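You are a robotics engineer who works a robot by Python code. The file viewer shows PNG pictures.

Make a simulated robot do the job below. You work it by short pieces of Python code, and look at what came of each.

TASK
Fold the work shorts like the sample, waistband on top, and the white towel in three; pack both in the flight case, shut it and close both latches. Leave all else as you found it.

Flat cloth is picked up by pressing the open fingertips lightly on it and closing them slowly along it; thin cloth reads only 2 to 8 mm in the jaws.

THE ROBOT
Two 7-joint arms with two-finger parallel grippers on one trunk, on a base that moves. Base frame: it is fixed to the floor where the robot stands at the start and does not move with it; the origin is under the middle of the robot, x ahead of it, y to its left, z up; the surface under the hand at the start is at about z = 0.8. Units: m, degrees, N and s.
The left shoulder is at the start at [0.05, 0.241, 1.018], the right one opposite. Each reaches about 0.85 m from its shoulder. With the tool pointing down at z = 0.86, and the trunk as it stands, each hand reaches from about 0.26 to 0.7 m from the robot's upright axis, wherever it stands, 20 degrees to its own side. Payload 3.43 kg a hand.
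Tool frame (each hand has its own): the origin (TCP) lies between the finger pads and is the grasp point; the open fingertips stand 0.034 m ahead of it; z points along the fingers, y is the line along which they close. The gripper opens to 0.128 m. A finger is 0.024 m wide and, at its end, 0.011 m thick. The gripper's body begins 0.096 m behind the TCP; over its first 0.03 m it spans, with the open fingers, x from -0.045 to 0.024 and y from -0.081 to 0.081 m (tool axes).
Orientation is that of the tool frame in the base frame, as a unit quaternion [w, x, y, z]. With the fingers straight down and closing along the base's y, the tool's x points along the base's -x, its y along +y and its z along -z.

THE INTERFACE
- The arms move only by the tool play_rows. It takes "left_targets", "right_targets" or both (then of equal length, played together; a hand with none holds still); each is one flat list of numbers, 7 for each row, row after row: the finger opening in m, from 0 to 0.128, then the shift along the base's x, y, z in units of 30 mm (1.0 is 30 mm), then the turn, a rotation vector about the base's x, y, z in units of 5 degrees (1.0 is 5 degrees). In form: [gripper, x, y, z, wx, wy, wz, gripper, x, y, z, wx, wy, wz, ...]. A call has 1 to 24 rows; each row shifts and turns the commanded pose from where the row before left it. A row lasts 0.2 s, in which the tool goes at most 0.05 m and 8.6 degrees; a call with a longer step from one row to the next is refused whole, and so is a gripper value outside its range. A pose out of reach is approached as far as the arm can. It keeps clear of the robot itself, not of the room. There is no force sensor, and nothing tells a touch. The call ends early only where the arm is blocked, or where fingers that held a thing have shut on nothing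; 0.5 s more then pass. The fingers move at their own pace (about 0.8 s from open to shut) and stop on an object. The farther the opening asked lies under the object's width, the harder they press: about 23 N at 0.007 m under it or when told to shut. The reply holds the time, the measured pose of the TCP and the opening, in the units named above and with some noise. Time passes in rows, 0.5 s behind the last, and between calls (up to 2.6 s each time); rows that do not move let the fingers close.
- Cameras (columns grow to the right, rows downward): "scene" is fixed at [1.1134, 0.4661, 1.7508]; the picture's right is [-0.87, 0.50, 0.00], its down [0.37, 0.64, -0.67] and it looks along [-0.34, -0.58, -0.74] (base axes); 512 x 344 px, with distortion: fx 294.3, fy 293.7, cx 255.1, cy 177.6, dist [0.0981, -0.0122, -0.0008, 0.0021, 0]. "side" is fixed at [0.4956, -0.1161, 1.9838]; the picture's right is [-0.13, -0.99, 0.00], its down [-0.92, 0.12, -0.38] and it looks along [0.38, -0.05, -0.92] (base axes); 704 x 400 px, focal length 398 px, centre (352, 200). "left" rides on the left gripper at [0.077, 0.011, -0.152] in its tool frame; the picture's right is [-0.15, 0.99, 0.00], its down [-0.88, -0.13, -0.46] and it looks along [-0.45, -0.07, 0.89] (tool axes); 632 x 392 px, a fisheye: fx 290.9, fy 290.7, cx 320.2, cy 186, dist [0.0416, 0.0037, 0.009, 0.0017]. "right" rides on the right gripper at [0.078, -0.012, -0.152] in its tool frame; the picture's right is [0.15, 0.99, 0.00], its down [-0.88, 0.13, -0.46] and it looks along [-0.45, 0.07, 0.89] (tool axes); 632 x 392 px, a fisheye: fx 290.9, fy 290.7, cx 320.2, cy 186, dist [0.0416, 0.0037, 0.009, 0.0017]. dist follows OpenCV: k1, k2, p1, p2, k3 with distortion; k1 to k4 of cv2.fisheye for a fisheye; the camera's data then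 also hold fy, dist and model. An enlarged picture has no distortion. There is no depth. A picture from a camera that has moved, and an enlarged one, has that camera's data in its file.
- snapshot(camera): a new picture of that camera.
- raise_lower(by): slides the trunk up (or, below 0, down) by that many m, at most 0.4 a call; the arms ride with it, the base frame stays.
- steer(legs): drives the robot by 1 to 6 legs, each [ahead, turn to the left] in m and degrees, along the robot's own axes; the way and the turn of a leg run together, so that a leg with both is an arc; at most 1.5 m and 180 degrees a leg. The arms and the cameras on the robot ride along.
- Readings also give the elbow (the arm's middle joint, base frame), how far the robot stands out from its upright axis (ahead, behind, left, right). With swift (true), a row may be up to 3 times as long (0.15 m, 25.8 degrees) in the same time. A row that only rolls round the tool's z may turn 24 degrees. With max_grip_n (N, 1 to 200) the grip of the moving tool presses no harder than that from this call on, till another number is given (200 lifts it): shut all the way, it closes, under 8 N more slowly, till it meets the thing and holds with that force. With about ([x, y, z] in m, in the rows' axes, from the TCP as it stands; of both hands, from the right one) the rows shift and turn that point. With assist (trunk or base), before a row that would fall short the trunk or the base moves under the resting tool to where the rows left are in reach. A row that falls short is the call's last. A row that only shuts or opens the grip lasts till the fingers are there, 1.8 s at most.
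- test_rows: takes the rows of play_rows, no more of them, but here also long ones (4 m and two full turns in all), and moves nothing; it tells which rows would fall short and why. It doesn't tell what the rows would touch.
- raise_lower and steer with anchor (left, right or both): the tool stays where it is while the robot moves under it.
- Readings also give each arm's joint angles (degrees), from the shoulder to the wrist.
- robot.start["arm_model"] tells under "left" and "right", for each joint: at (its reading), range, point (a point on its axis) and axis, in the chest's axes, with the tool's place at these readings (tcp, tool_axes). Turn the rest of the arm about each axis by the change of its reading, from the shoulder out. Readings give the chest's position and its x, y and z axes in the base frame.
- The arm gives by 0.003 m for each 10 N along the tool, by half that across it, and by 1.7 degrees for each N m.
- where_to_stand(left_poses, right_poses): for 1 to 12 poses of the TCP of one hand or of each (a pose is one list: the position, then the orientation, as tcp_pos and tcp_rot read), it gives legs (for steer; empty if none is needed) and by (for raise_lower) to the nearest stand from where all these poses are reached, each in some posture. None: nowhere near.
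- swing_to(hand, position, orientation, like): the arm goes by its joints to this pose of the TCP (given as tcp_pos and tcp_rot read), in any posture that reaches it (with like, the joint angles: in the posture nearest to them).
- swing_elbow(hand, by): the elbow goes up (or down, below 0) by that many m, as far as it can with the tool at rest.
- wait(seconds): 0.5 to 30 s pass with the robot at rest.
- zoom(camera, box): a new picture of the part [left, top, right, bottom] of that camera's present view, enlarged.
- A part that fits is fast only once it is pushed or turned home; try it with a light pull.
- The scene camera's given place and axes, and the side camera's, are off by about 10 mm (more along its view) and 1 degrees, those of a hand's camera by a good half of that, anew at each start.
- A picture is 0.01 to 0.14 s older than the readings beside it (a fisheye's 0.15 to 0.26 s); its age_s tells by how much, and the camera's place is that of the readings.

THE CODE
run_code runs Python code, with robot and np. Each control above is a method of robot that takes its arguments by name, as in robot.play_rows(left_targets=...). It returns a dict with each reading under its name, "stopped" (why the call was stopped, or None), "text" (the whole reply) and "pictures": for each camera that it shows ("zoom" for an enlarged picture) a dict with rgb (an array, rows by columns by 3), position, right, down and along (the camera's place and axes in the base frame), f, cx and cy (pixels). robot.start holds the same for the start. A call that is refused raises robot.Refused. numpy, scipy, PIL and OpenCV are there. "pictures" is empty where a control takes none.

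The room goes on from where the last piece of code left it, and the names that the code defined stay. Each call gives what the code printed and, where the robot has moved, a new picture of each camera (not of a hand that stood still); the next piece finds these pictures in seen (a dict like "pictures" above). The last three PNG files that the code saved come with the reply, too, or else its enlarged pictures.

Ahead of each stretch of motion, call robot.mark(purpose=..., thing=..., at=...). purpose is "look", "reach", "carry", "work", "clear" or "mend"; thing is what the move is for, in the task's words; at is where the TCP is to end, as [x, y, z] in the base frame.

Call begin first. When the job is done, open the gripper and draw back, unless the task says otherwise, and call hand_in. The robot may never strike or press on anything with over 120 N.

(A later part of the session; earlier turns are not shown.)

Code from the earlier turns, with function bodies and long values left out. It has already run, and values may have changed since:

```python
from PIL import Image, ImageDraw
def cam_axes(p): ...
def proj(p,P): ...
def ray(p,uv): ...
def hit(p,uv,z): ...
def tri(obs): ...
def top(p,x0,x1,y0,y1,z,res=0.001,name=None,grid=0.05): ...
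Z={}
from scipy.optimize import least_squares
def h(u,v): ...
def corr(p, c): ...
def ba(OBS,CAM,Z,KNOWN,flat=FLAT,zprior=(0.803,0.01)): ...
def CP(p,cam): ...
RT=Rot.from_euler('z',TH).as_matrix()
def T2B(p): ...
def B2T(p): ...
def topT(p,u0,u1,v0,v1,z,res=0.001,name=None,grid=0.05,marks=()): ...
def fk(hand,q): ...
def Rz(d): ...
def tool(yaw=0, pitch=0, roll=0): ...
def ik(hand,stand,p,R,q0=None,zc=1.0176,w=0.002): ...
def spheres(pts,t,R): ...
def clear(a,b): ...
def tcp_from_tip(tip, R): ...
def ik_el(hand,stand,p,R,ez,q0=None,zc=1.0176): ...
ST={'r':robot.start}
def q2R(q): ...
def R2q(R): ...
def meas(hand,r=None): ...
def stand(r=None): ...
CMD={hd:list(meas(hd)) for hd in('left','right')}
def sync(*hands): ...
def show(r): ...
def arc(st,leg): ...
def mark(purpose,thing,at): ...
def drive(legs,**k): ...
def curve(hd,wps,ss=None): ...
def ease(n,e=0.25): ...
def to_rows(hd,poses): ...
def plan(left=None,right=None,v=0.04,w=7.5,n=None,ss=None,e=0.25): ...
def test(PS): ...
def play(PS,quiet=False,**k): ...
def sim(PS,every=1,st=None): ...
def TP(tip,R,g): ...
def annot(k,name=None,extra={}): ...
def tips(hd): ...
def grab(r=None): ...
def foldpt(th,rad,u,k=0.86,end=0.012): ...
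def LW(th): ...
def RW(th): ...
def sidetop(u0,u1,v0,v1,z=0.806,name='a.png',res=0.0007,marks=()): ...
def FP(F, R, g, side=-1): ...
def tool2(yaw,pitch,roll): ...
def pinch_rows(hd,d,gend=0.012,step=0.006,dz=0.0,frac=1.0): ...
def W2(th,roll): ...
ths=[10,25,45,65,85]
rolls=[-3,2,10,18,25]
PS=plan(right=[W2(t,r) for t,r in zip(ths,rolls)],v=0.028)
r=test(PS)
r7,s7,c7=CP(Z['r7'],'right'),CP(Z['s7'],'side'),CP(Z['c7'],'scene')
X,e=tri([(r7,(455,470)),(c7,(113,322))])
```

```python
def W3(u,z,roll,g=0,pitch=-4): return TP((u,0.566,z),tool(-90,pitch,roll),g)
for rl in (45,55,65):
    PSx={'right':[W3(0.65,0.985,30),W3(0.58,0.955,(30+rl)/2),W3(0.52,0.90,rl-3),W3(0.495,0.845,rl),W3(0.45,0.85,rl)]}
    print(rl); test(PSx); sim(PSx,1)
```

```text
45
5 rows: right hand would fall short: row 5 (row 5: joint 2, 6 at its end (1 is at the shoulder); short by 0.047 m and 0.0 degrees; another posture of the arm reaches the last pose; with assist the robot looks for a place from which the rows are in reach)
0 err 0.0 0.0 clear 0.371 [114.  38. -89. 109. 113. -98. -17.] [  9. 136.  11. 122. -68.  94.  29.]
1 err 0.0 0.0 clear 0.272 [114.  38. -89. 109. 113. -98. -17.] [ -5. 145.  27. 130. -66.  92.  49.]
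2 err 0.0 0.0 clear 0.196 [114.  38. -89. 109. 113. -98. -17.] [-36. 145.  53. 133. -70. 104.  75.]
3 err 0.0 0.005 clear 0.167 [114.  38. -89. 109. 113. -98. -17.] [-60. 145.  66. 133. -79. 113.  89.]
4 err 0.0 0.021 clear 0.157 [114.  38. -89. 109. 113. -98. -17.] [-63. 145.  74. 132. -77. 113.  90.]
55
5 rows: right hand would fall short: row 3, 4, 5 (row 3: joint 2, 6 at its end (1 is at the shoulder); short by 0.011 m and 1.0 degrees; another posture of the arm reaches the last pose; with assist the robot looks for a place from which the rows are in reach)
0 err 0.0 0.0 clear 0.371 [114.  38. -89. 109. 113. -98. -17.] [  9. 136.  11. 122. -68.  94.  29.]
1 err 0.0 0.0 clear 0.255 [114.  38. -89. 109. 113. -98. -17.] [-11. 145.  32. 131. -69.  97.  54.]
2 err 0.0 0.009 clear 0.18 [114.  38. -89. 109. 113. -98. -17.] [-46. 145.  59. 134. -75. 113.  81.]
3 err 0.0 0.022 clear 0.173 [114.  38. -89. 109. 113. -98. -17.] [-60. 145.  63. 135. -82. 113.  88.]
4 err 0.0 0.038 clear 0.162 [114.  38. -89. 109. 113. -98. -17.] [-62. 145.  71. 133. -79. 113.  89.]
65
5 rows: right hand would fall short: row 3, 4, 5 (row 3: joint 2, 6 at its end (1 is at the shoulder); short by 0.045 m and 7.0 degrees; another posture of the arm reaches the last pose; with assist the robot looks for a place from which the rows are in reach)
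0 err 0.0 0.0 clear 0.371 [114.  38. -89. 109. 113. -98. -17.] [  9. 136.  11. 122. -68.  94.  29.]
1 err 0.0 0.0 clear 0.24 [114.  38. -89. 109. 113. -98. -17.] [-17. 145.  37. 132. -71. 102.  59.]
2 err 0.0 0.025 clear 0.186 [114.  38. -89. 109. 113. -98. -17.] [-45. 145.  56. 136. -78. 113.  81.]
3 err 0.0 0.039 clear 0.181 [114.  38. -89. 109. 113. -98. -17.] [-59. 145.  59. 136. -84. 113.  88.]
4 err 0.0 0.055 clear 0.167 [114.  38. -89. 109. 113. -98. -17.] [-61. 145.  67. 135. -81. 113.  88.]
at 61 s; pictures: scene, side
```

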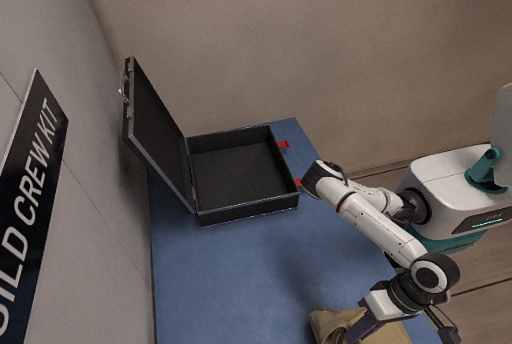

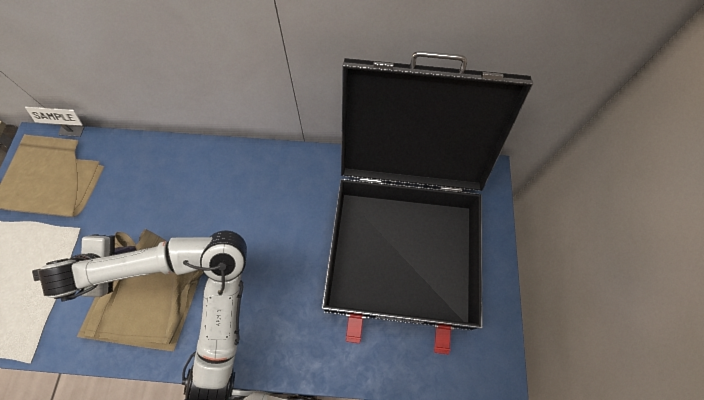

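```python
PS=plan(right=[W3(0.65,0.985,28),W3(0.575,0.955,32),W3(0.52,0.90,35),W3(0.492,0.845,35)],v=0.026)
sim(PS,3); r=test(PS)
if 'every row' in r['text']:
    mark('work','work shorts',PS['right'][-1][0]); play(PS); p=sidetop(0.38,0.85,0.35,0.85,0.815)
```

```text
0 err 0.0 0.0 clear 0.372 [114.  38. -89. 109. 113. -98. -17.] [ 17. 128.   2. 113. -74.  97.  16.]
3 err 0.0 0.0 clear 0.372 [114.  38. -89. 109. 113. -98. -17.] [ 11. 134.   9. 120. -69.  95.  26.]
6 err 0.0 0.0 clear 0.307 [114.  38. -89. 109. 113. -98. -17.] [  2. 143.  19. 127. -62.  89.  40.]
9 err 0.0 0.0 clear 0.243 [114.  38. -89. 109. 113. -98. -17.] [-15. 145.  36. 132. -64.  91.  59.]
12 err 0.0 0.0 clear 0.2 [114.  38. -89. 109. 113. -98. -17.] [-36. 145.  50. 134. -71.  95.  76.]
14 err 0.0 0.0 clear 0.189 [114.  38. -89. 109. 113. -98. -17.] [-44. 145.  54. 134. -74.  96.  81.]
15 rows: every row is in reach
t 64.0 stopped None stand [ 0.195  0.251 90.032] chest z 1.0163
left tcp [0.0549 0.6399 0.9341] err [-0.0001 -0.0001  0.0001] rot err [0.1 0.2 0.2] open 0.044 q [113.6, 38.1, -89.0, 109.2, 112.7, -98.4, -16.9] elb [-0.222  0.535  1.119]
right tcp [0.4723 0.5683 0.8724] err [-0.0001  0.0001 -0.0011] rot err [-0.1 -0.  -0.3] open 0.011 q [-43.3, 145.5, 53.1, 134.1, -74.0, 95.6, 81.5] elb [0.599 0.491 1.201]
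at 64 s; pictures: scene, right, side, a.png
```

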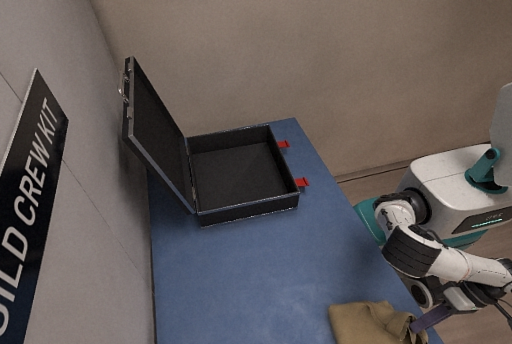

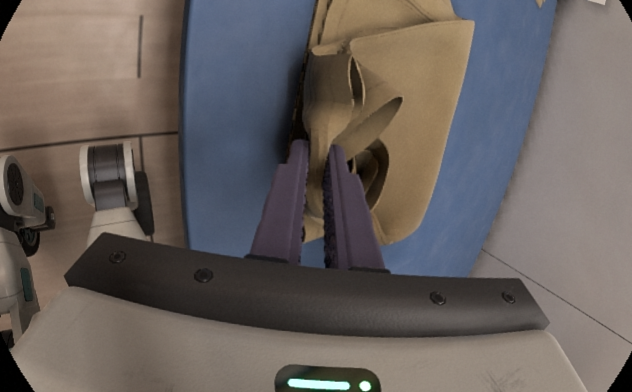

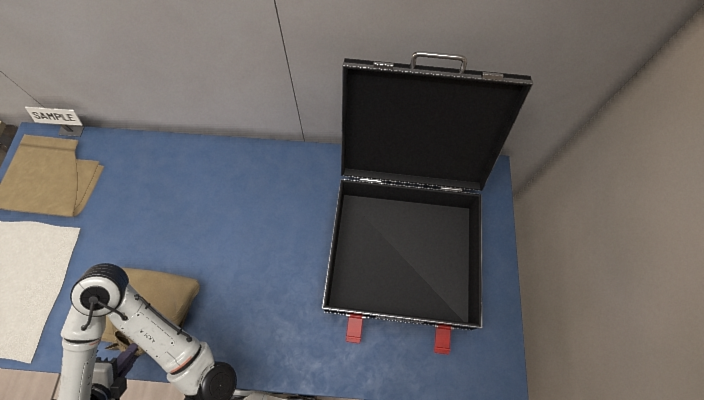

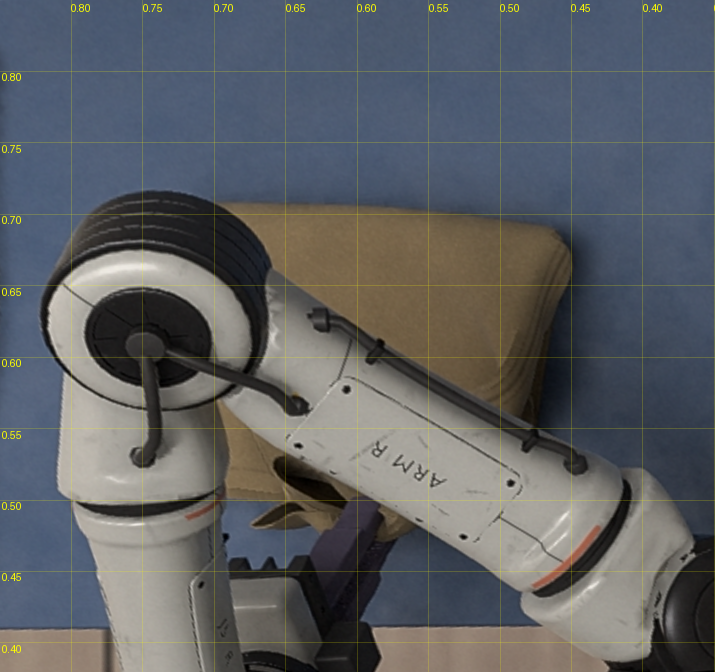

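```python
Z['r9']=robot.zoom(camera='right',box=[260,0,500,260])['pictures']['zoom']
Z['c9']=robot.zoom(camera='scene',box=[320,280,450,344])['pictures']['zoom']
Z['s9']=robot.zoom(camera='side',box=[70,260,220,380])['pictures']['zoom']
```

```text
at 64 s; pictures: 100_zoom.png, 101_zoom.png, 102_zoom.png
```

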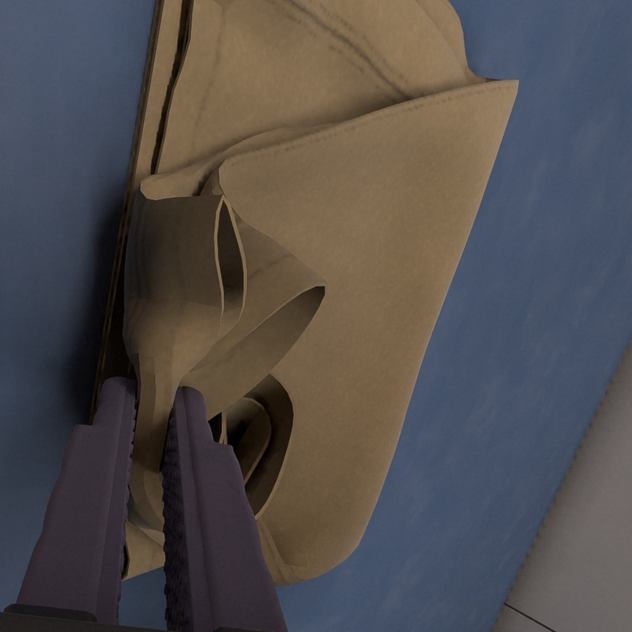

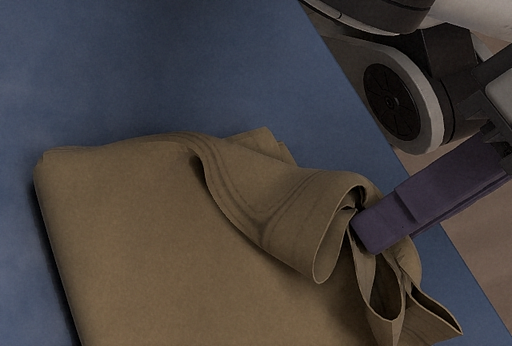

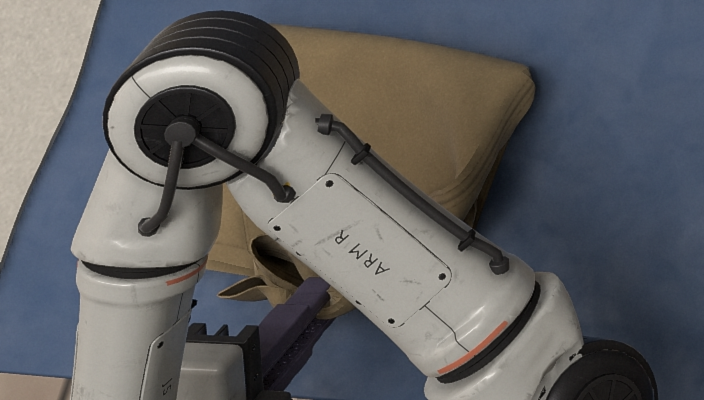

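```python
def F2(u,z,roll,g,v=0.566): return FP((u,v,z),tool(-90,-4,roll),g,side=1)
PS=plan(right=[F2(0.492,0.832,28,0.0),F2(0.492,0.828,18,0.035),F2(0.485,0.823,10,0.06),F2(0.45,0.815,2,0.06),F2(0.42,0.813,-3,0.06),F2(0.415,0.87,-3,0.06)],ss=[0.12,0.3,0.45,0.65,0.8,1],n=16,e=0)
sim(PS,3); r=test(PS)
if 'every row' in r['text']:
    mark('work','work shorts',PS['right'][-1][0]); play(PS); p=sidetop(0.38,0.85,0.35,0.85,0.815)
```

```text
0 err 0.0 0.0 clear 0.204 [113.  38. -89. 109. 113. -98. -17.] [-43. 141.  53. 135. -75.  94.  80.]
3 err 0.0 0.0 clear 0.237 [113.  38. -89. 109. 113. -98. -17.] [-42. 132.  53. 136. -76.  89.  75.]
6 err 0.0 0.0 clear 0.255 [113.  38. -89. 109. 113. -98. -17.] [-43. 126.  54. 137. -75.  84.  72.]
9 err 0.0 0.0 clear 0.24 [113.  38. -89. 109. 113. -98. -17.] [-44. 124.  56. 137. -74.  79.  72.]
12 err 0.0 0.0 clear 0.219 [113.  38. -89. 109. 113. -98. -17.] [-46. 125.  58. 137. -72.  73.  73.]
15 err 0.0 0.0 clear 0.204 [113.  38. -89. 109. 113. -98. -17.] [-40. 126.  64. 132. -61.  80.  71.]
16 rows: every row is in reach
t 67.7 stopped None stand [ 0.195  0.251 90.037] chest z 1.0165
left tcp [0.0549 0.6398 0.9342] err [-0.0001 -0.0002  0.0002] rot err [-0.   0.2  0.2] open 0.044 q [113.6, 38.1, -89.0, 109.2, 112.7, -98.4, -16.9] elb [-0.222  0.535  1.119]
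right tcp [0.387  0.569  0.9058] err [ 0.0002 -0.0002 -0.0005] rot err [-0.1  0.2  0.1] open 0.0612 q [-40.3, 126.1, 63.9, 132.2, -61.4, 79.8, 70.4] elb [0.676 0.435 1.161]
at 68 s; pictures: scene, right, side, a.png
```

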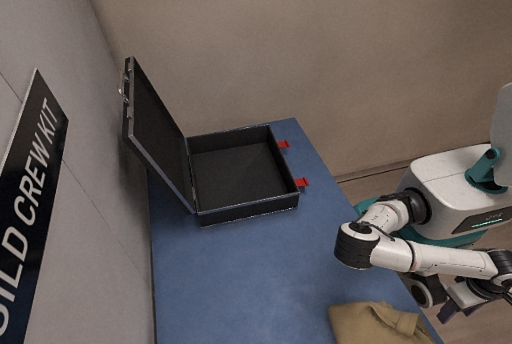

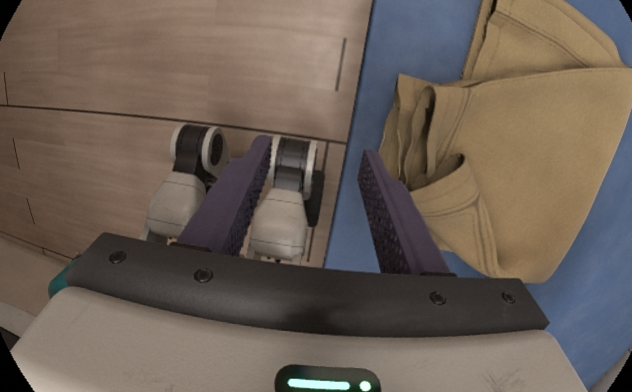

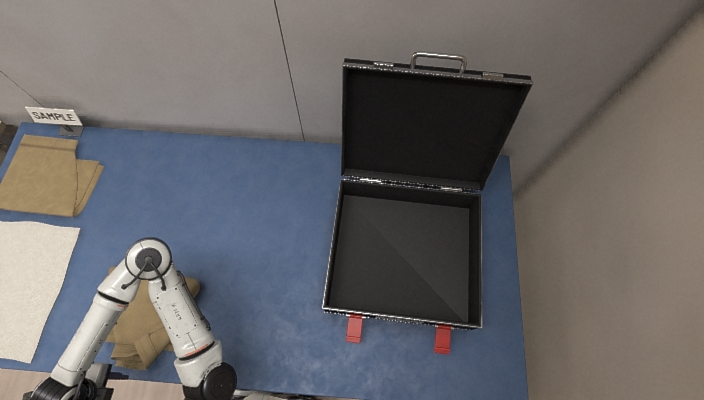

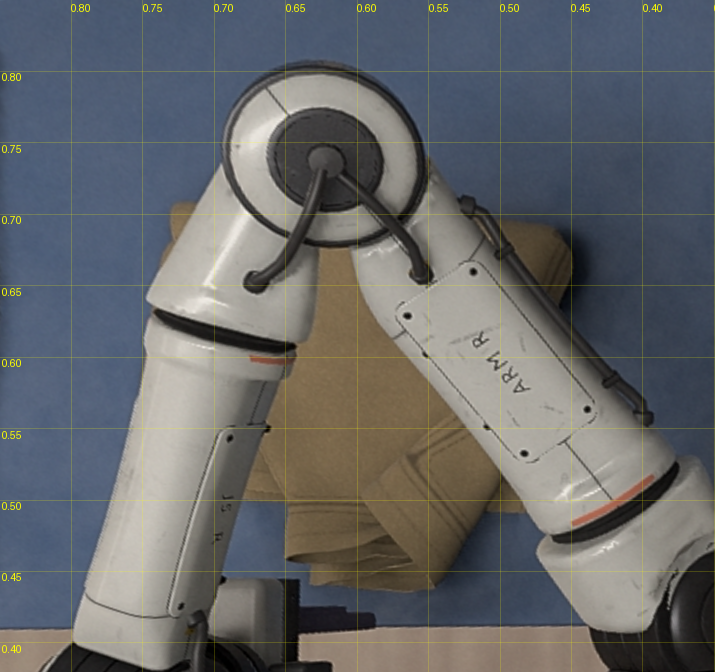

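```python
Z['r10']=robot.zoom(camera='right',box=[360,40,600,300])['pictures']['zoom']
Z['c10']=robot.zoom(camera='scene',box=[320,285,440,344])['pictures']['zoom']
Z['s10']=robot.zoom(camera='side',box=[85,300,205,380])['pictures']['zoom']
```

```text
at 68 s; pictures: 107_zoom.png, 108_zoom.png, 109_zoom.png
```

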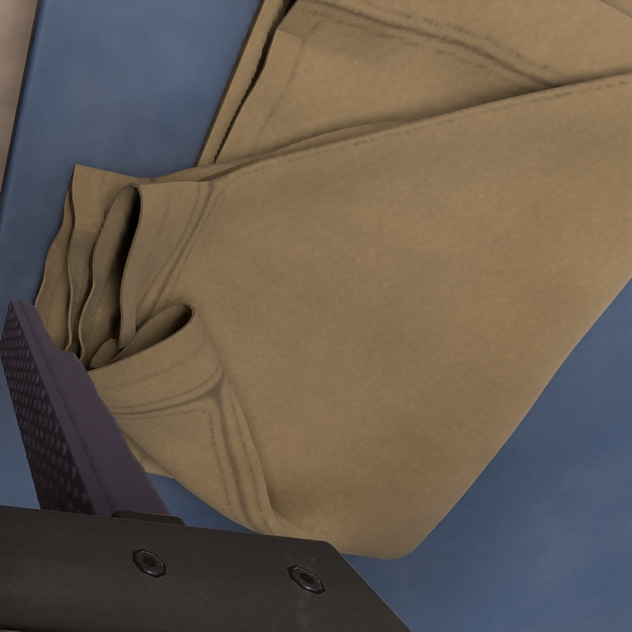

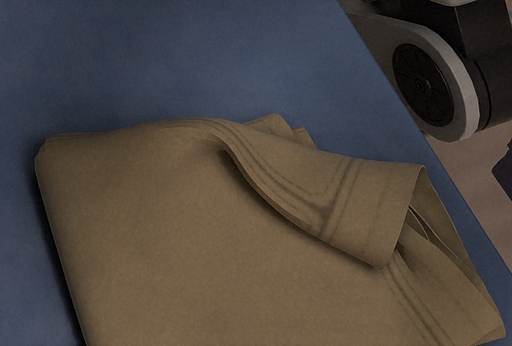

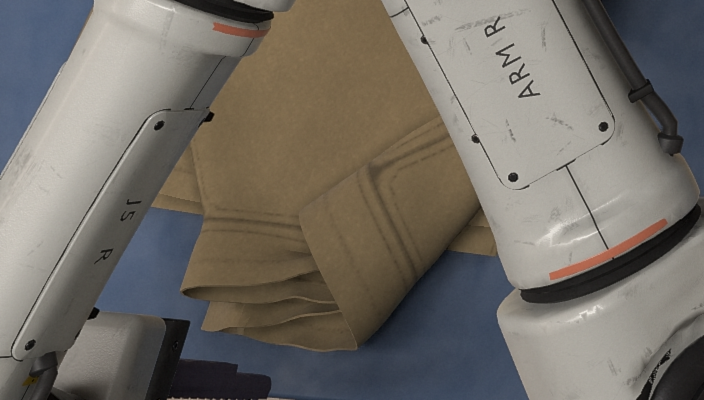

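```python
r10,c10,s10=CP(Z['r10'],'right'),CP(Z['c10'],'scene'),CP(Z['s10'],'side')
for ob in [[(r10,(190,306)),(c10,(382,268)),(s10,(302,210))],[(c10,(422,166)),(s10,(357,350))],[(r10,(76,164)),(s10,(202,329))],[(r10,(137,184)),(s10,(182,292))],[(r10,(218,381)),(c10,(322,222)),(s10,(370,168))]]:
    X,e=tri(ob); print(B2T(X),e)
Rs=tool(-90,15,0)
Rw=[TP((0.49,0.615,0.872),tool(-90,8,0),0.005),TP((0.535,0.615,0.845),Rs,0.0),TP((0.538,0.607,0.825),Rs,0),TP((0.515,0.55,0.824),Rs,0),TP((0.487,0.49,0.822),tool(-90,20,0),0),TP((0.468,0.452,0.818),tool(-90,24,0),0),TP((0.462,0.45,0.87),tool(-90,24,0),0)]
PS=plan(right=Rw,v=0.025); sim(PS,4); r=test(PS)
```

```text
[0.5073 0.5869 0.83  ] [array([ 0.5, -4.4]), array([ 1.2, -3.3]), array([ 2.4, -3.2])]
[0.4392 0.5407 0.8221] [array([2.2, 0.5]), array([ 2.3, -1.8])]
[0.441  0.639  0.8034] [array([-1.5,  0.5]), array([-0.4, -1.3])]
[0.4601 0.6345 0.8416] [array([-1.6,  0.7]), array([-0.5, -1.1])]
[0.5317 0.5528 0.8365] [array([ 0.4, -3.8]), array([ 1.3, -3.2]), array([ 1.8, -3. ])]
0 err 0.0 0.0 clear 0.211 [113.  38. -89. 109. 113. -98. -17.] [-40. 125.  63. 131. -61.  81.  69.]
4 err 0.0 0.0 clear 0.26 [113.  38. -89. 109. 113. -98. -17.] [-43. 121.  60. 121. -61.  90.  56.]
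8 err 0.0 0.0 clear 0.336 [113.  38. -89. 109. 113. -98. -17.] [-46. 117.  55. 108. -62. 100.  40.]
12 err 0.0 0.0 clear 0.336 [113.  38. -89. 109. 113. -98. -17.] [-46. 110.  53. 120. -64.  98.  46.]
16 err 0.0 0.0 clear 0.306 [113.  38. -89. 109. 113. -98. -17.] [-44. 109.  53. 134. -57.  98.  58.]
20 err 0.0 0.0 clear 0.289 [113.  38. -89. 109. 113. -98. -17.] [-41. 111.  56. 137. -49.  98.  63.]
22 err 0.0 0.0 clear 0.284 [113.  38. -89. 109. 113. -98. -17.] [-38. 112.  58. 135. -44. 101.  64.]
23 rows: every row is in reach
at 68 s; pictures: scene, side
```

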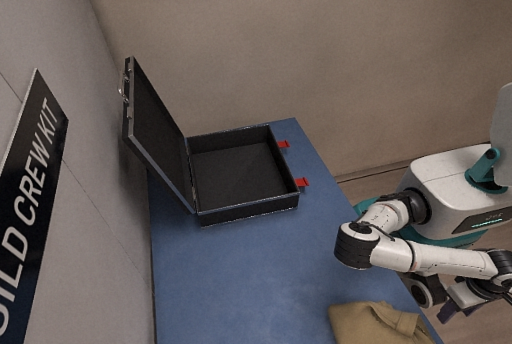

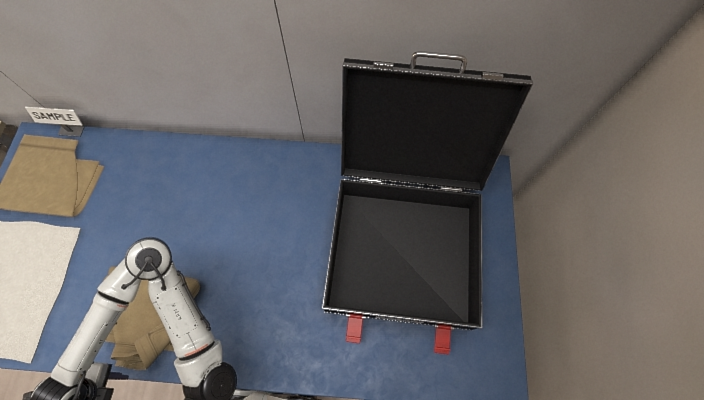

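```python
Rw=[TP((0.49,0.612,0.875),tool(-90,8,0),0.005),TP((0.535,0.612,0.845),Rs,0.0),TP((0.537,0.604,0.821),Rs,0),TP((0.513,0.55,0.821),Rs,0),TP((0.485,0.49,0.82),tool(-90,20,0),0),TP((0.466,0.45,0.817),tool(-90,24,0),0),TP((0.46,0.448,0.87),tool(-90,24,0),0)]
PS=plan(right=Rw,v=0.025); r=test(PS)
if 'every row' in r['text']:
    mark('mend','work shorts',PS['right'][-1][0]); play(PS); p=sidetop(0.38,0.85,0.35,0.85,0.815)
    Image.fromarray(robot.zoom(camera='scene',box=[320,285,440,344])['pictures']['zoom']['rgb']).save('b.png')
```

```text
24 rows: every row is in reach
t 72.9 stopped None stand [ 0.195  0.251 90.037] chest z 1.0157
left tcp [0.0549 0.6399 0.9343] err [-0.0001 -0.0001  0.0003] rot err [0.1 0.2 0.2] open 0.044 q [113.7, 38.1, -89.0, 109.1, 112.8, -98.5, -16.9] elb [-0.222  0.535  1.119]
right tcp [0.4603 0.4506 0.9051] err [ 0.0003 -0.0002 -0.0008] rot err [0.3 0.1 0.1] open 0.0 q [-32.3, 113.3, 52.0, 135.6, -43.3, 98.9, 62.2] elb [0.715 0.385 1.125]
at 73 s; pictures: scene, right, side, a.png, b.png
```

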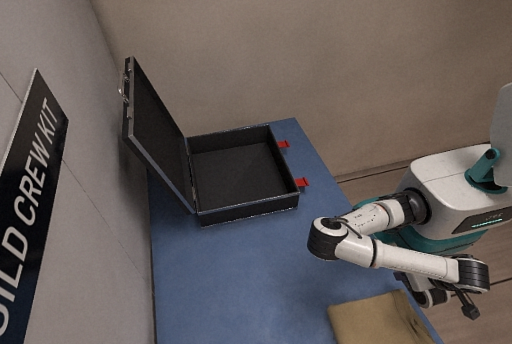

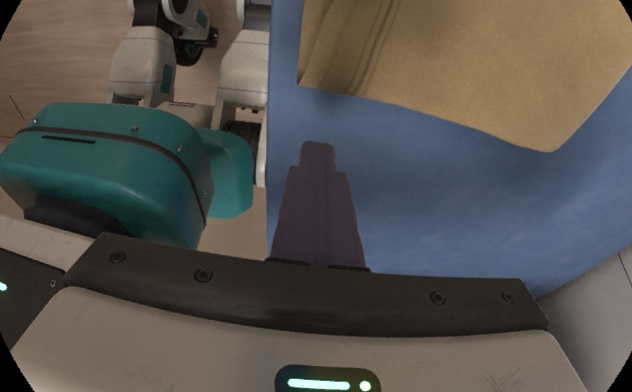

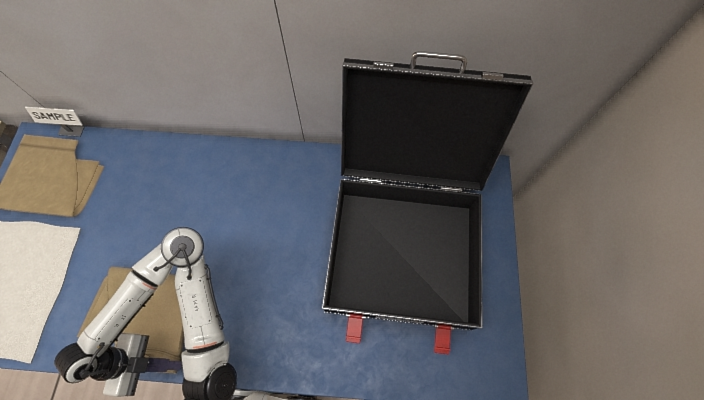

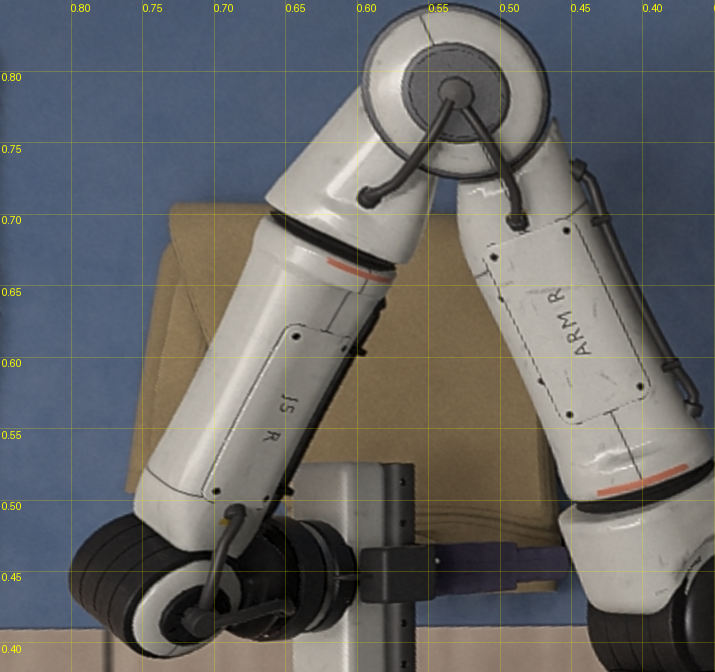

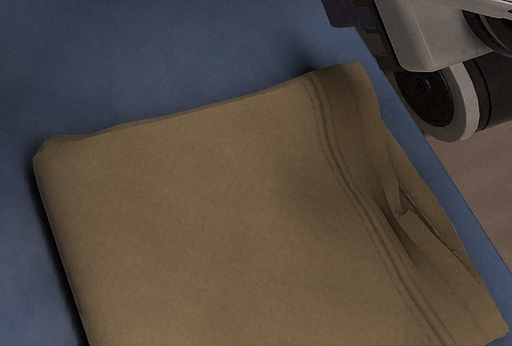

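```python
l2,lt=CP(Z['l2'],'left'),CP(Z['ltow'],'left')
for a,b in [((868,1042),(558,166)),((1012,912),(598,129)),((1007,1128),(611,192)),((1000,1185),(606,199))]:
    X,e=tri([(l2,h(*a)),(lt,b)]); print(B2T(X),e)
print('desk corner',[B2T(hit(l2,h(1205,652),z)) for z in(0.8,0.85)])
stT=(0.17,1.012,0)
qL=ST['r']['left_joint angles']; qR=[115,20,-100,100,-70,90,120]
for u,z,roll in [(0.45,0.8,0),(0.56,0.9,10),(0.66,0.81,20),(0.70,0.81,0),(0.805,0.8,0),(0.69,0.9,-20),(0.6,0.82,-40),(0.55,0.82,0)]:
    RLt=tool(-90,12,-roll); RRt=tool(90,12,roll)
    a=ik('left',stT,tcp_from_tip((u,1.135,z),RLt),RLt,qL); b=ik('right',stT,tcp_from_tip((u,0.89,z),RRt),RRt,qR); qL,qR=a[0],b[0]
    print(u,round(a[1],3),round(b[1],3),qL.round(),qR.round(),clear(a,b).round(3),a[3][3].round(2),a[3][5].round(2))
PS=plan(right=[TP((0.42,0.55,0.92),tool(-125,5,0),0.02),TP((0.33,0.60,0.92),tool(180,12,0),0.04)],v=0.04,w=8.3); sim(PS,3); r=test(PS)
```

```text
[0.6651 1.3384 0.792 ] [array([ 0.8, -0.1]), array([-0.6,  0.1])]
[0.559  1.3169 0.7994] [array([-3.4,  0.3]), array([ 2.4, -0.3])]
[0.662  1.3135 0.8717] [array([-3.2,  0. ]), array([ 2.3, -0.1])]
[0.7335 1.487  0.8172] [array([-1.1,  0. ]), array([ 0.8, -0. ])]
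desk corner [array([0.406 , 1.2677, 0.8   ]), array([0.4151, 1.1783, 0.85  ])]
0.45 0.0 0.0 [103.  50. -91. 140. 102. -77.  -1.] [ 139.   41. -128.  140.  -65.   52.  170.] 0.19 [0.43 1.48 1.07] [0.45 1.18 1.07]
0.56 0.0 0.0 [106.  39. -84. 101. 120. -96. -22.] [ 131.   35. -117.  101.  -43.   80.  145.] 0.19 [0.46 1.43 1.09] [0.61 1.18 1.16]
0.66 0.0 0.0 [  95.   24.  -90.   64.  116. -100.  -45.] [ 110.   20. -119.   64.  -42.   88.  127.] 0.19 [0.51 1.36 1.04] [0.75 1.18 1.06]
0.7 0.0 0.0 [ 97.  31. -90.  81. 103. -85. -40.] [ 116.   26. -121.   81.  -54.   69.  133.] 0.19 [0.49 1.4  1.05] [0.7  1.18 1.08]
0.805 0.0 0.0 [ 95.  11. -90.  37. 103. -89. -64.] [ 103.    9. -117.   37.  -51.   81.  112.] 0.19 [0.53 1.29 1.04] [0.8  1.18 1.07]
0.69 0.0 0.0 [104.  40. -83. 104.  92. -83. -27.] [ 129.   37. -116.  104.  -71.   63.  149.] 0.19 [0.46 1.44 1.08] [0.6  1.18 1.15]
0.6 0.008 0.008 [ 90.  49. -87. 142.  55. -82.   1.] [  66.   44.  -62.  142. -131.   96.  170.] 0.182 [0.44 1.47 1.02] [0.44 1.17 1.03]
0.55 0.0 0.0 [ 89.  45. -76. 119. 100. -91. -15.] [ 70.  37. -53. 119. -90. 107. 167.] 0.19 [0.45 1.46 1.02] [0.55 1.18 1.09]
0 err 0.0 0.0 clear 0.278 [114.  38. -89. 109. 113. -98. -17.] [-32. 114.  52. 134. -43.  99.  64.]
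3 err 0.0 0.0 clear 0.254 [114.  38. -89. 109. 113. -98. -17.] [-28. 120.  53. 127. -43.  94.  78.]
6 err 0.0 0.0 clear 0.233 [114.  38. -89. 109. 113. -98. -17.] [-25. 128.  52. 123. -45.  85. 100.]
9 err 0.0 0.0 clear 0.217 [114.  38. -89. 109. 113. -98. -17.] [-26. 136.  49. 119. -41.  76. 121.]
12 err 0.0 0.0 clear 0.204 [114.  38. -89. 109. 113. -98. -17.] [-25. 142.  47. 118. -37.  68. 140.]
13 err 0.0 0.0 clear 0.201 [114.  38. -89. 109. 113. -98. -17.] [-25. 143.  47. 118. -36.  66. 143.]
14 rows: every row is in reach
at 73 s; pictures: scene, side
```

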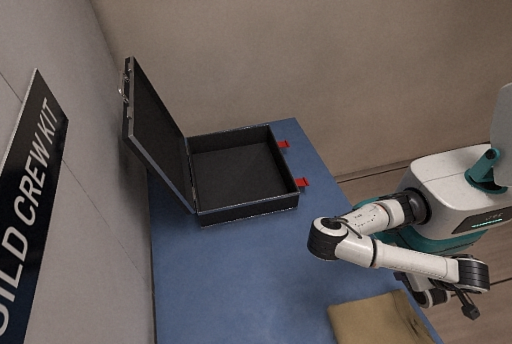

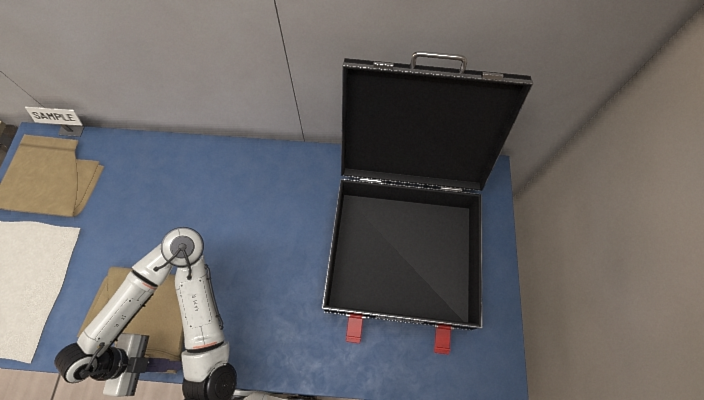

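```python
st=stand(); zc=ST['r']['chest position'][2]
Rr=tool(0,-12,0); pr=tcp_from_tip((0.33,0.58,0.93),Rr)
q0=np.array(ST['r']['right_joint angles'])
for ez in (1.05,1.1,1.15):
    a=ik_el('right',st,pr,Rr,ez,[125,45,-115,130,-70,70,-10],zc); print(a[0].round(),a[1],a[3][3])
    for s in np.linspace(0,1,7):
        t,R,pts=fk('right',q0+(a[0]-q0)*s); tip=Rz(st[2])@(t+R[:,2]*0.034)+[st[0],st[1],zc]; print('   ',tip.round(3),(Rz(st[2])@pts[3]+[st[0],st[1],zc]).round(2))
```

```text
[ 96.  43. -59. 120. -65. 106.  -5.] 2.1424566881733866e-07 [0.6339 0.5377 1.0508]
    [0.46  0.437 0.874] [0.71 0.38 1.12]
    [0.477 0.464 0.879] [0.74 0.33 1.08]
    [0.472 0.49  0.88 ] [0.75 0.32 1.02]
    [0.444 0.52  0.884] [0.74 0.35 0.97]
    [0.4   0.546 0.897] [0.72 0.42 0.95]
    [0.353 0.565 0.915] [0.68 0.49 0.98]
    [0.318 0.58  0.932] [0.63 0.54 1.05]
[111.  47. -76. 120. -60.  95. -10.] 1.4958162062197433e-07 [0.6503 0.5091 1.1005]
    [0.46  0.437 0.874] [0.71 0.38 1.12]
    [0.471 0.465 0.88 ] [0.74 0.33 1.09]
    [0.459 0.493 0.883] [0.75 0.32 1.03]
    [0.426 0.522 0.892] [0.74 0.35 0.98]
    [0.379 0.546 0.908] [0.72 0.42 0.98]
    [0.337 0.561 0.922] [0.69 0.48 1.02]
    [0.318 0.58  0.932] [0.65 0.51 1.1 ]
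[128.  48. -96. 120. -53.  85. -17.] 7.999031914842885e-08 [0.6532 0.4776 1.1501]
    [0.46  0.437 0.874] [0.71 0.38 1.12]
    [0.465 0.465 0.88 ] [0.74 0.33 1.09]
    [0.444 0.495 0.888] [0.75 0.32 1.03]
    [0.402 0.523 0.902] [0.74 0.36 0.99]
    [0.353 0.541 0.919] [0.72 0.42 1.  ]
    [0.317 0.553 0.928] [0.69 0.47 1.06]
    [0.318 0.58  0.932] [0.65 0.48 1.15]
at 73 s; pictures: none, as the robot has not moved
```

```python
def swing(hd,p,R,like=None):
    k={} if like is None else {'like':[float(x) for x in like]}
    r=robot.swing_to(hand=hd,position=[float(x) for x in T2B(p)],orientation=[float(x) for x in R2q(RT@R)],**k); ST['r']=r; CMD[hd][0]=np.array(p); CMD[hd][1]=R; show(r); return r
mark('clear','work shorts',pr)
r=swing('right',pr,Rr,[120,48,-86,120,-56,90,-14])
if not r['stopped']:
    st=stand(); goal=np.array([0.17,1.012])
    s=least_squares(lambda x:(arc(st,x)[:2]-goal)*100,[0.76,3]); e=arc(st,s.x); print(s.x,e)
    mark('reach','white towel',(0.45,0.89,0.835))
    r=drive([tuple(s.x),(0,-e[2])])
```

```text
t 78.4 stopped None stand [ 0.195  0.251 90.032] chest z 1.0162
left tcp [0.055  0.6398 0.9342] err [-0.     -0.0002  0.0002] rot err [-0.   0.2  0.2] open 0.044 q [113.4, 38.1, -88.8, 109.2, 112.6, -98.6, -16.8] elb [-0.221  0.536  1.118]
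right tcp [0.3253 0.5804 0.9658] err [-0.0001  0.0004  0.    ] rot err [ 0.1 -0.2 -0.1] open 0.0 q [116.8, 47.8, -83.0, 120.3, -57.7, 91.6, -12.4] elb [0.652 0.499 1.119]
[0.762  3.7205] [ 0.17   1.012 93.752]
t 86.6 stopped None stand [ 0.164  1.021 -0.55 ] chest z 1.0162
left tcp [0.5545 1.1575 0.9342] err [0. 0. 0.] rot err [0. 0. 0.] open 0.044 q [113.4, 38.0, -88.7, 109.2, 112.6, -98.6, -16.8] elb [0.453 1.435 1.118]
right tcp [0.4917 0.8877 0.9658] err [0. 0. 0.] rot err [0. 0. 0.] open 0.0 q [116.8, 47.9, -82.9, 120.5, -57.7, 91.6, -12.3] elb [0.407 0.561 1.119]
at 87 s; pictures: scene, right, left, side
```

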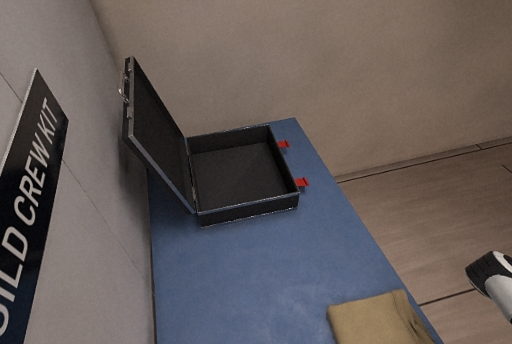

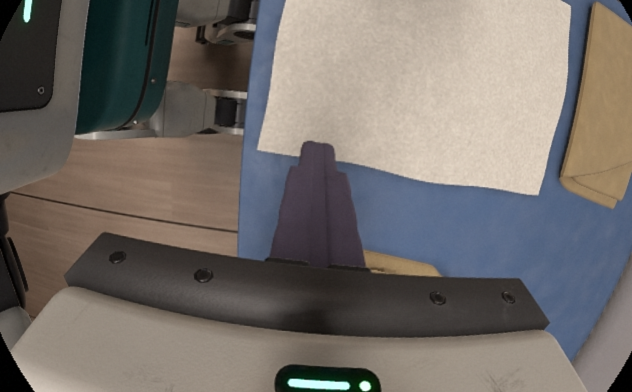

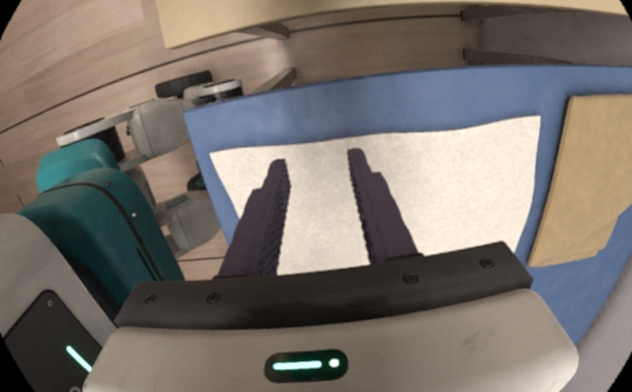

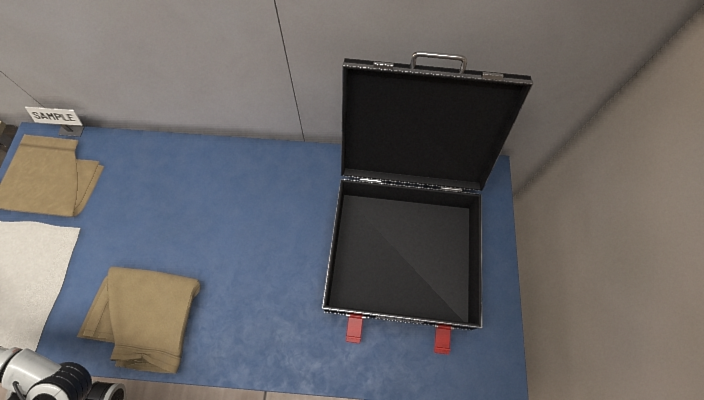

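```python
Z['shfold']=sidetop(0.38,0.78,0.40,0.83,0.818,'a.png',0.0005)
topT(CP(seen['left'],'left'),0.38,0.9,0.82,1.22,0.802,0.0006,'b.png')
topT(CP(seen['right'],'right'),0.38,0.9,0.82,1.22,0.802,0.0006,'c.png')
lc,rc=CP(seen['left'],'left'),CP(seen['right'],'right')
for uv in [(210,152),(541,115)]: print('L',B2T(hit(lc,uv,0.802)))
for uv in [(257,150),(539,196),(571,5)]: print('R',B2T(hit(rc,uv,0.802)))
```

```text
L [0.431  1.1557 0.802 ]
L [0.825  1.1495 0.802 ]
R [0.4273 0.8732 0.802 ]
R [0.8237 0.866  0.802 ]
R [0.8209 1.1504 0.802 ]
at 87 s; pictures: a.png, b.png, c.png
```

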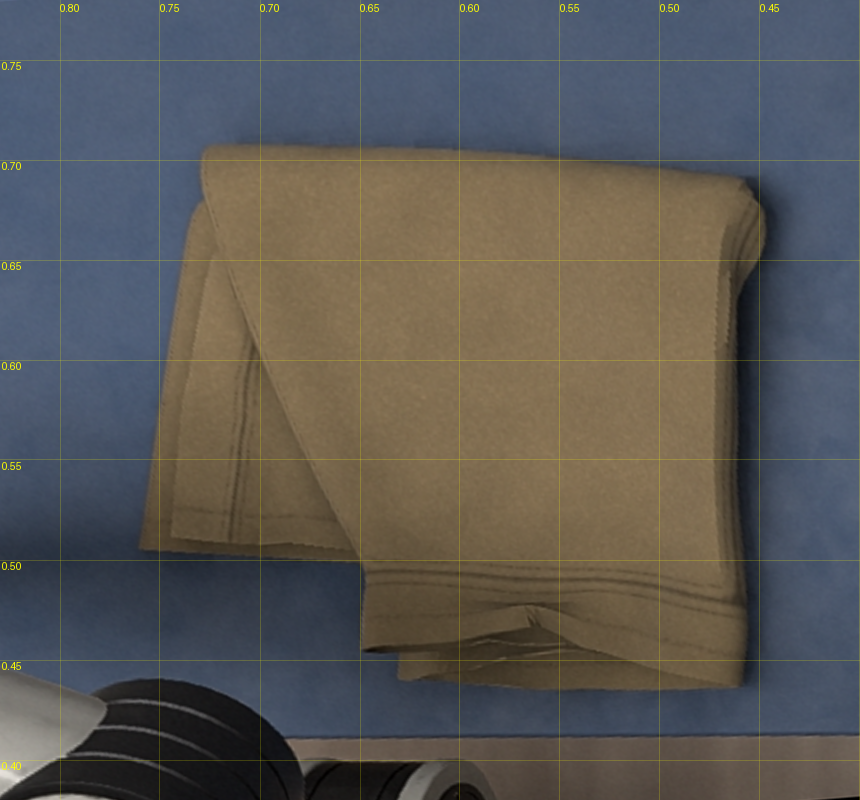

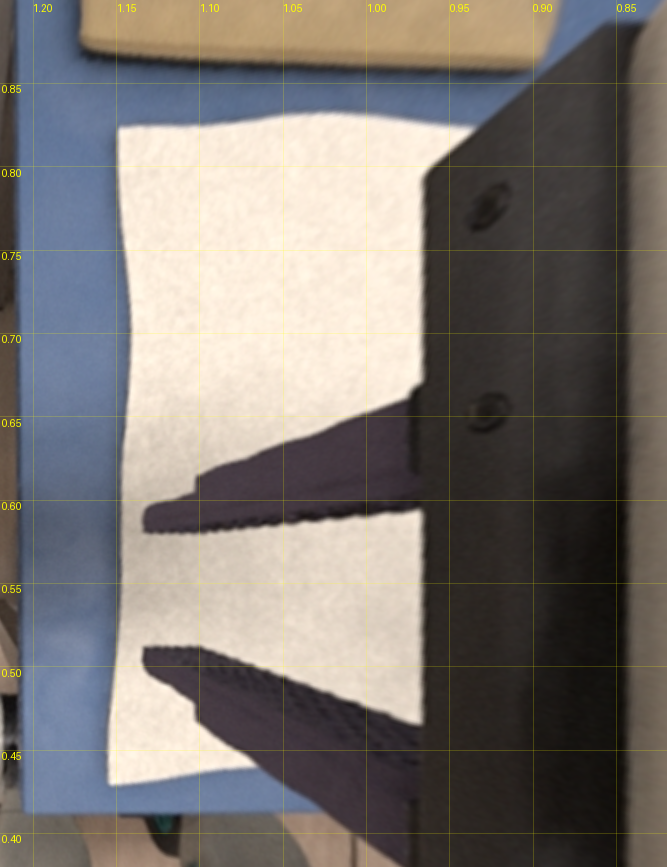

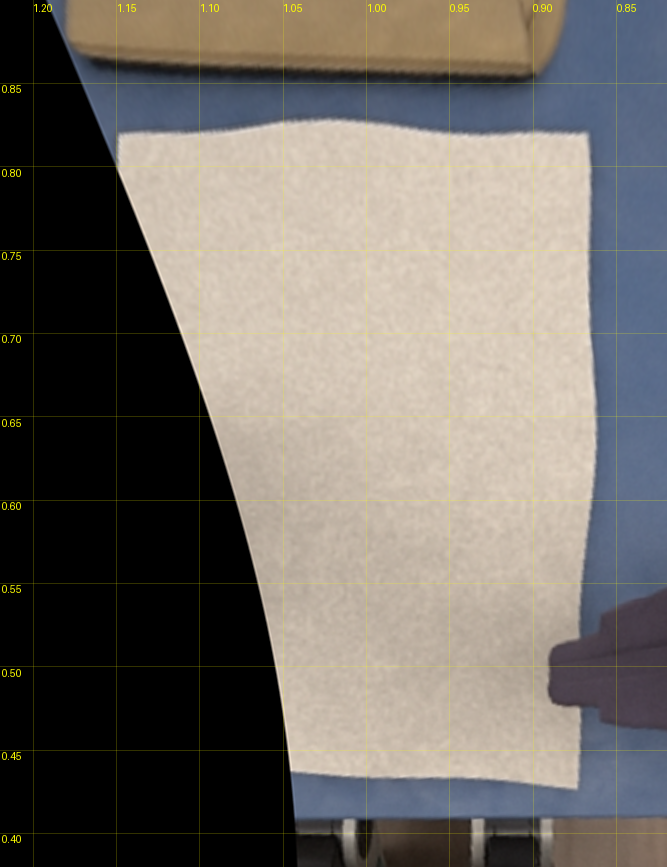

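```python
TL=lambda roll=0:tool(-90,8,roll); TR=lambda roll=0:tool(-90,-8,roll)
vL,vR=1.140,0.888
g0=0.042
Lw=[TP((0.465,vL+0.003,0.845),TL(),g0),TP((0.455,vL,0.815),TL(),g0),TP((0.455,vL,0.7995),TL(),g0)]
Rw=[TP((0.456,vR-0.002,0.845),TR(),g0),TP((0.452,vR,0.815),TR(),g0),TP((0.452,vR,0.7995),TR(),g0)]
PS=plan(left=Lw,right=Rw,ss=[0.6,0.84,1],v=0.025); sim(PS,3); r=test(PS)
if 'every row' in r['text']:
    mark('reach','white towel',PS['left'][-1][0]); play(PS)
```

```text
0 err 0.0 0.0 clear 0.156 [113.  39. -88. 112. 113. -97. -15.] [116.  48. -83. 122. -58.  91. -11.]
3 err 0.0 0.0 clear 0.141 [112.  43. -87. 126. 114. -90.  -5.] [113.  49. -86. 131. -63.  86.  -7.]
6 err 0.0 0.0 clear 0.132 [108.  46. -89. 135. 108. -83.   0.] [109.  48. -91. 136. -71.  82.  -3.]
9 err 0.0 0.0 clear 0.131 [105.  45. -92. 137. 103. -80.   1.] [106.  48. -94. 137. -77.  80.  -2.]
10 rows: every row is in reach
t 89.6 stopped None stand [ 0.163  1.021 -0.568] chest z 1.0162
left tcp [0.4559 1.1331 0.8381] err [ 0.0009 -0.0006  0.0033] rot err [-0.3 -0.1  0.2] open 0.0333 q [104.5, 45.6, -91.6, 136.4, 103.1, -80.4, 1.3] elb [0.442 1.467 1.073]
right tcp [0.452  0.8939 0.8381] err [-0.     -0.0004  0.0033] rot err [ 0.2 -0.3  0.1] open 0.042 q [106.1, 47.9, -93.2, 137.3, -76.2, 79.9, -1.8] elb [0.423 0.561 1.077]
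at 90 s; pictures: scene, right, left, side
```

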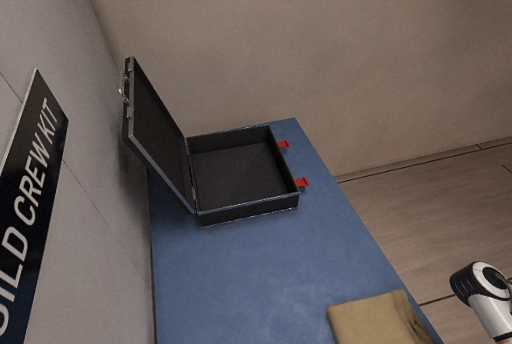

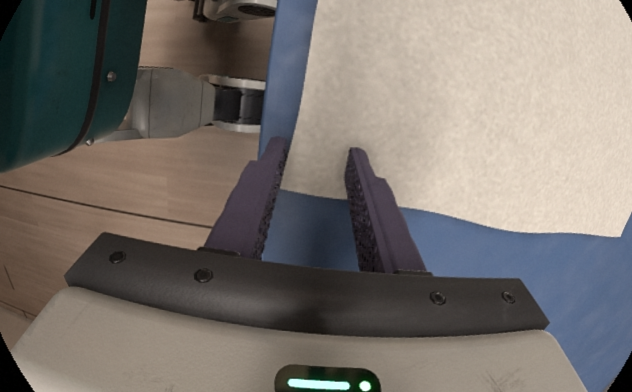

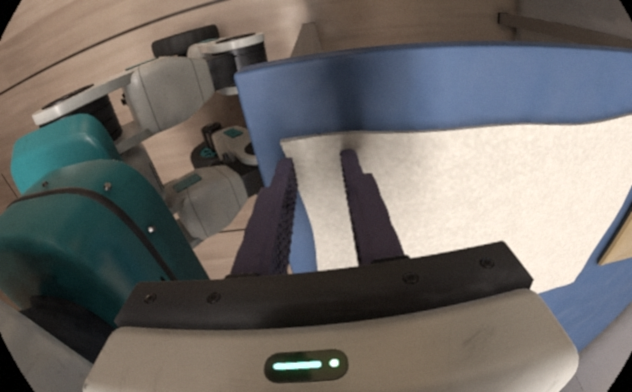

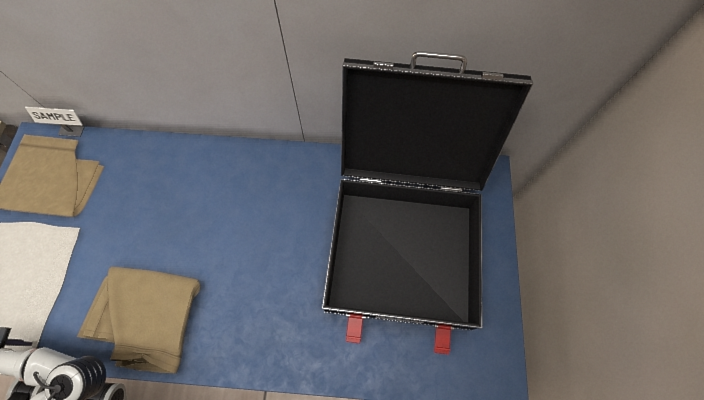

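```python
CMD['left'][2]=0.0335
def pinch_n(hd,d,n=5,gend=0.006,dz=0.0,frac=1.0):
    p0,R,g0=CMD[hd]; gs=list(np.linspace(g0,0.013,n+1)[1:])+[0,0,0]; out=[]
    for i,g in enumerate(gs):
        out.append((p0+np.array(d)*(g0-max(g,gend))/2*frac+[0,0,dz*min(1,(i+1)/2)],R,g))
    return out
PS={hd:pinch_n(hd,[1,0,0],dz=0.001) for hd in('left','right')}
mark('reach','white towel',PS['left'][-1][0]); r=play(PS)
robot.zoom(camera='left',box=[240,70,420,230]); robot.zoom(camera='right',box=[230,60,410,220]);
```

```text
t 91.6 stopped None stand [ 0.163  1.021 -0.568] chest z 1.0162
left tcp [0.4683 1.1332 0.8384] err [-0.0005 -0.0005  0.0026] rot err [-0.3 -0.1  0.2] open 0.0043 q [104.0, 45.5, -91.6, 134.1, 102.9, -80.9, -0.9] elb [0.443 1.466 1.072]
right tcp [0.4691 0.8946 0.8384] err [-0.0009  0.0003  0.0026] rot err [ 0.2 -0.   0.1] open 0.0045 q [105.3, 47.4, -93.3, 133.8, -76.3, 80.3, -4.8] elb [0.426 0.563 1.074]
at 92 s; pictures: scene, right, left, side, 127_zoom.png, 128_zoom.png
```

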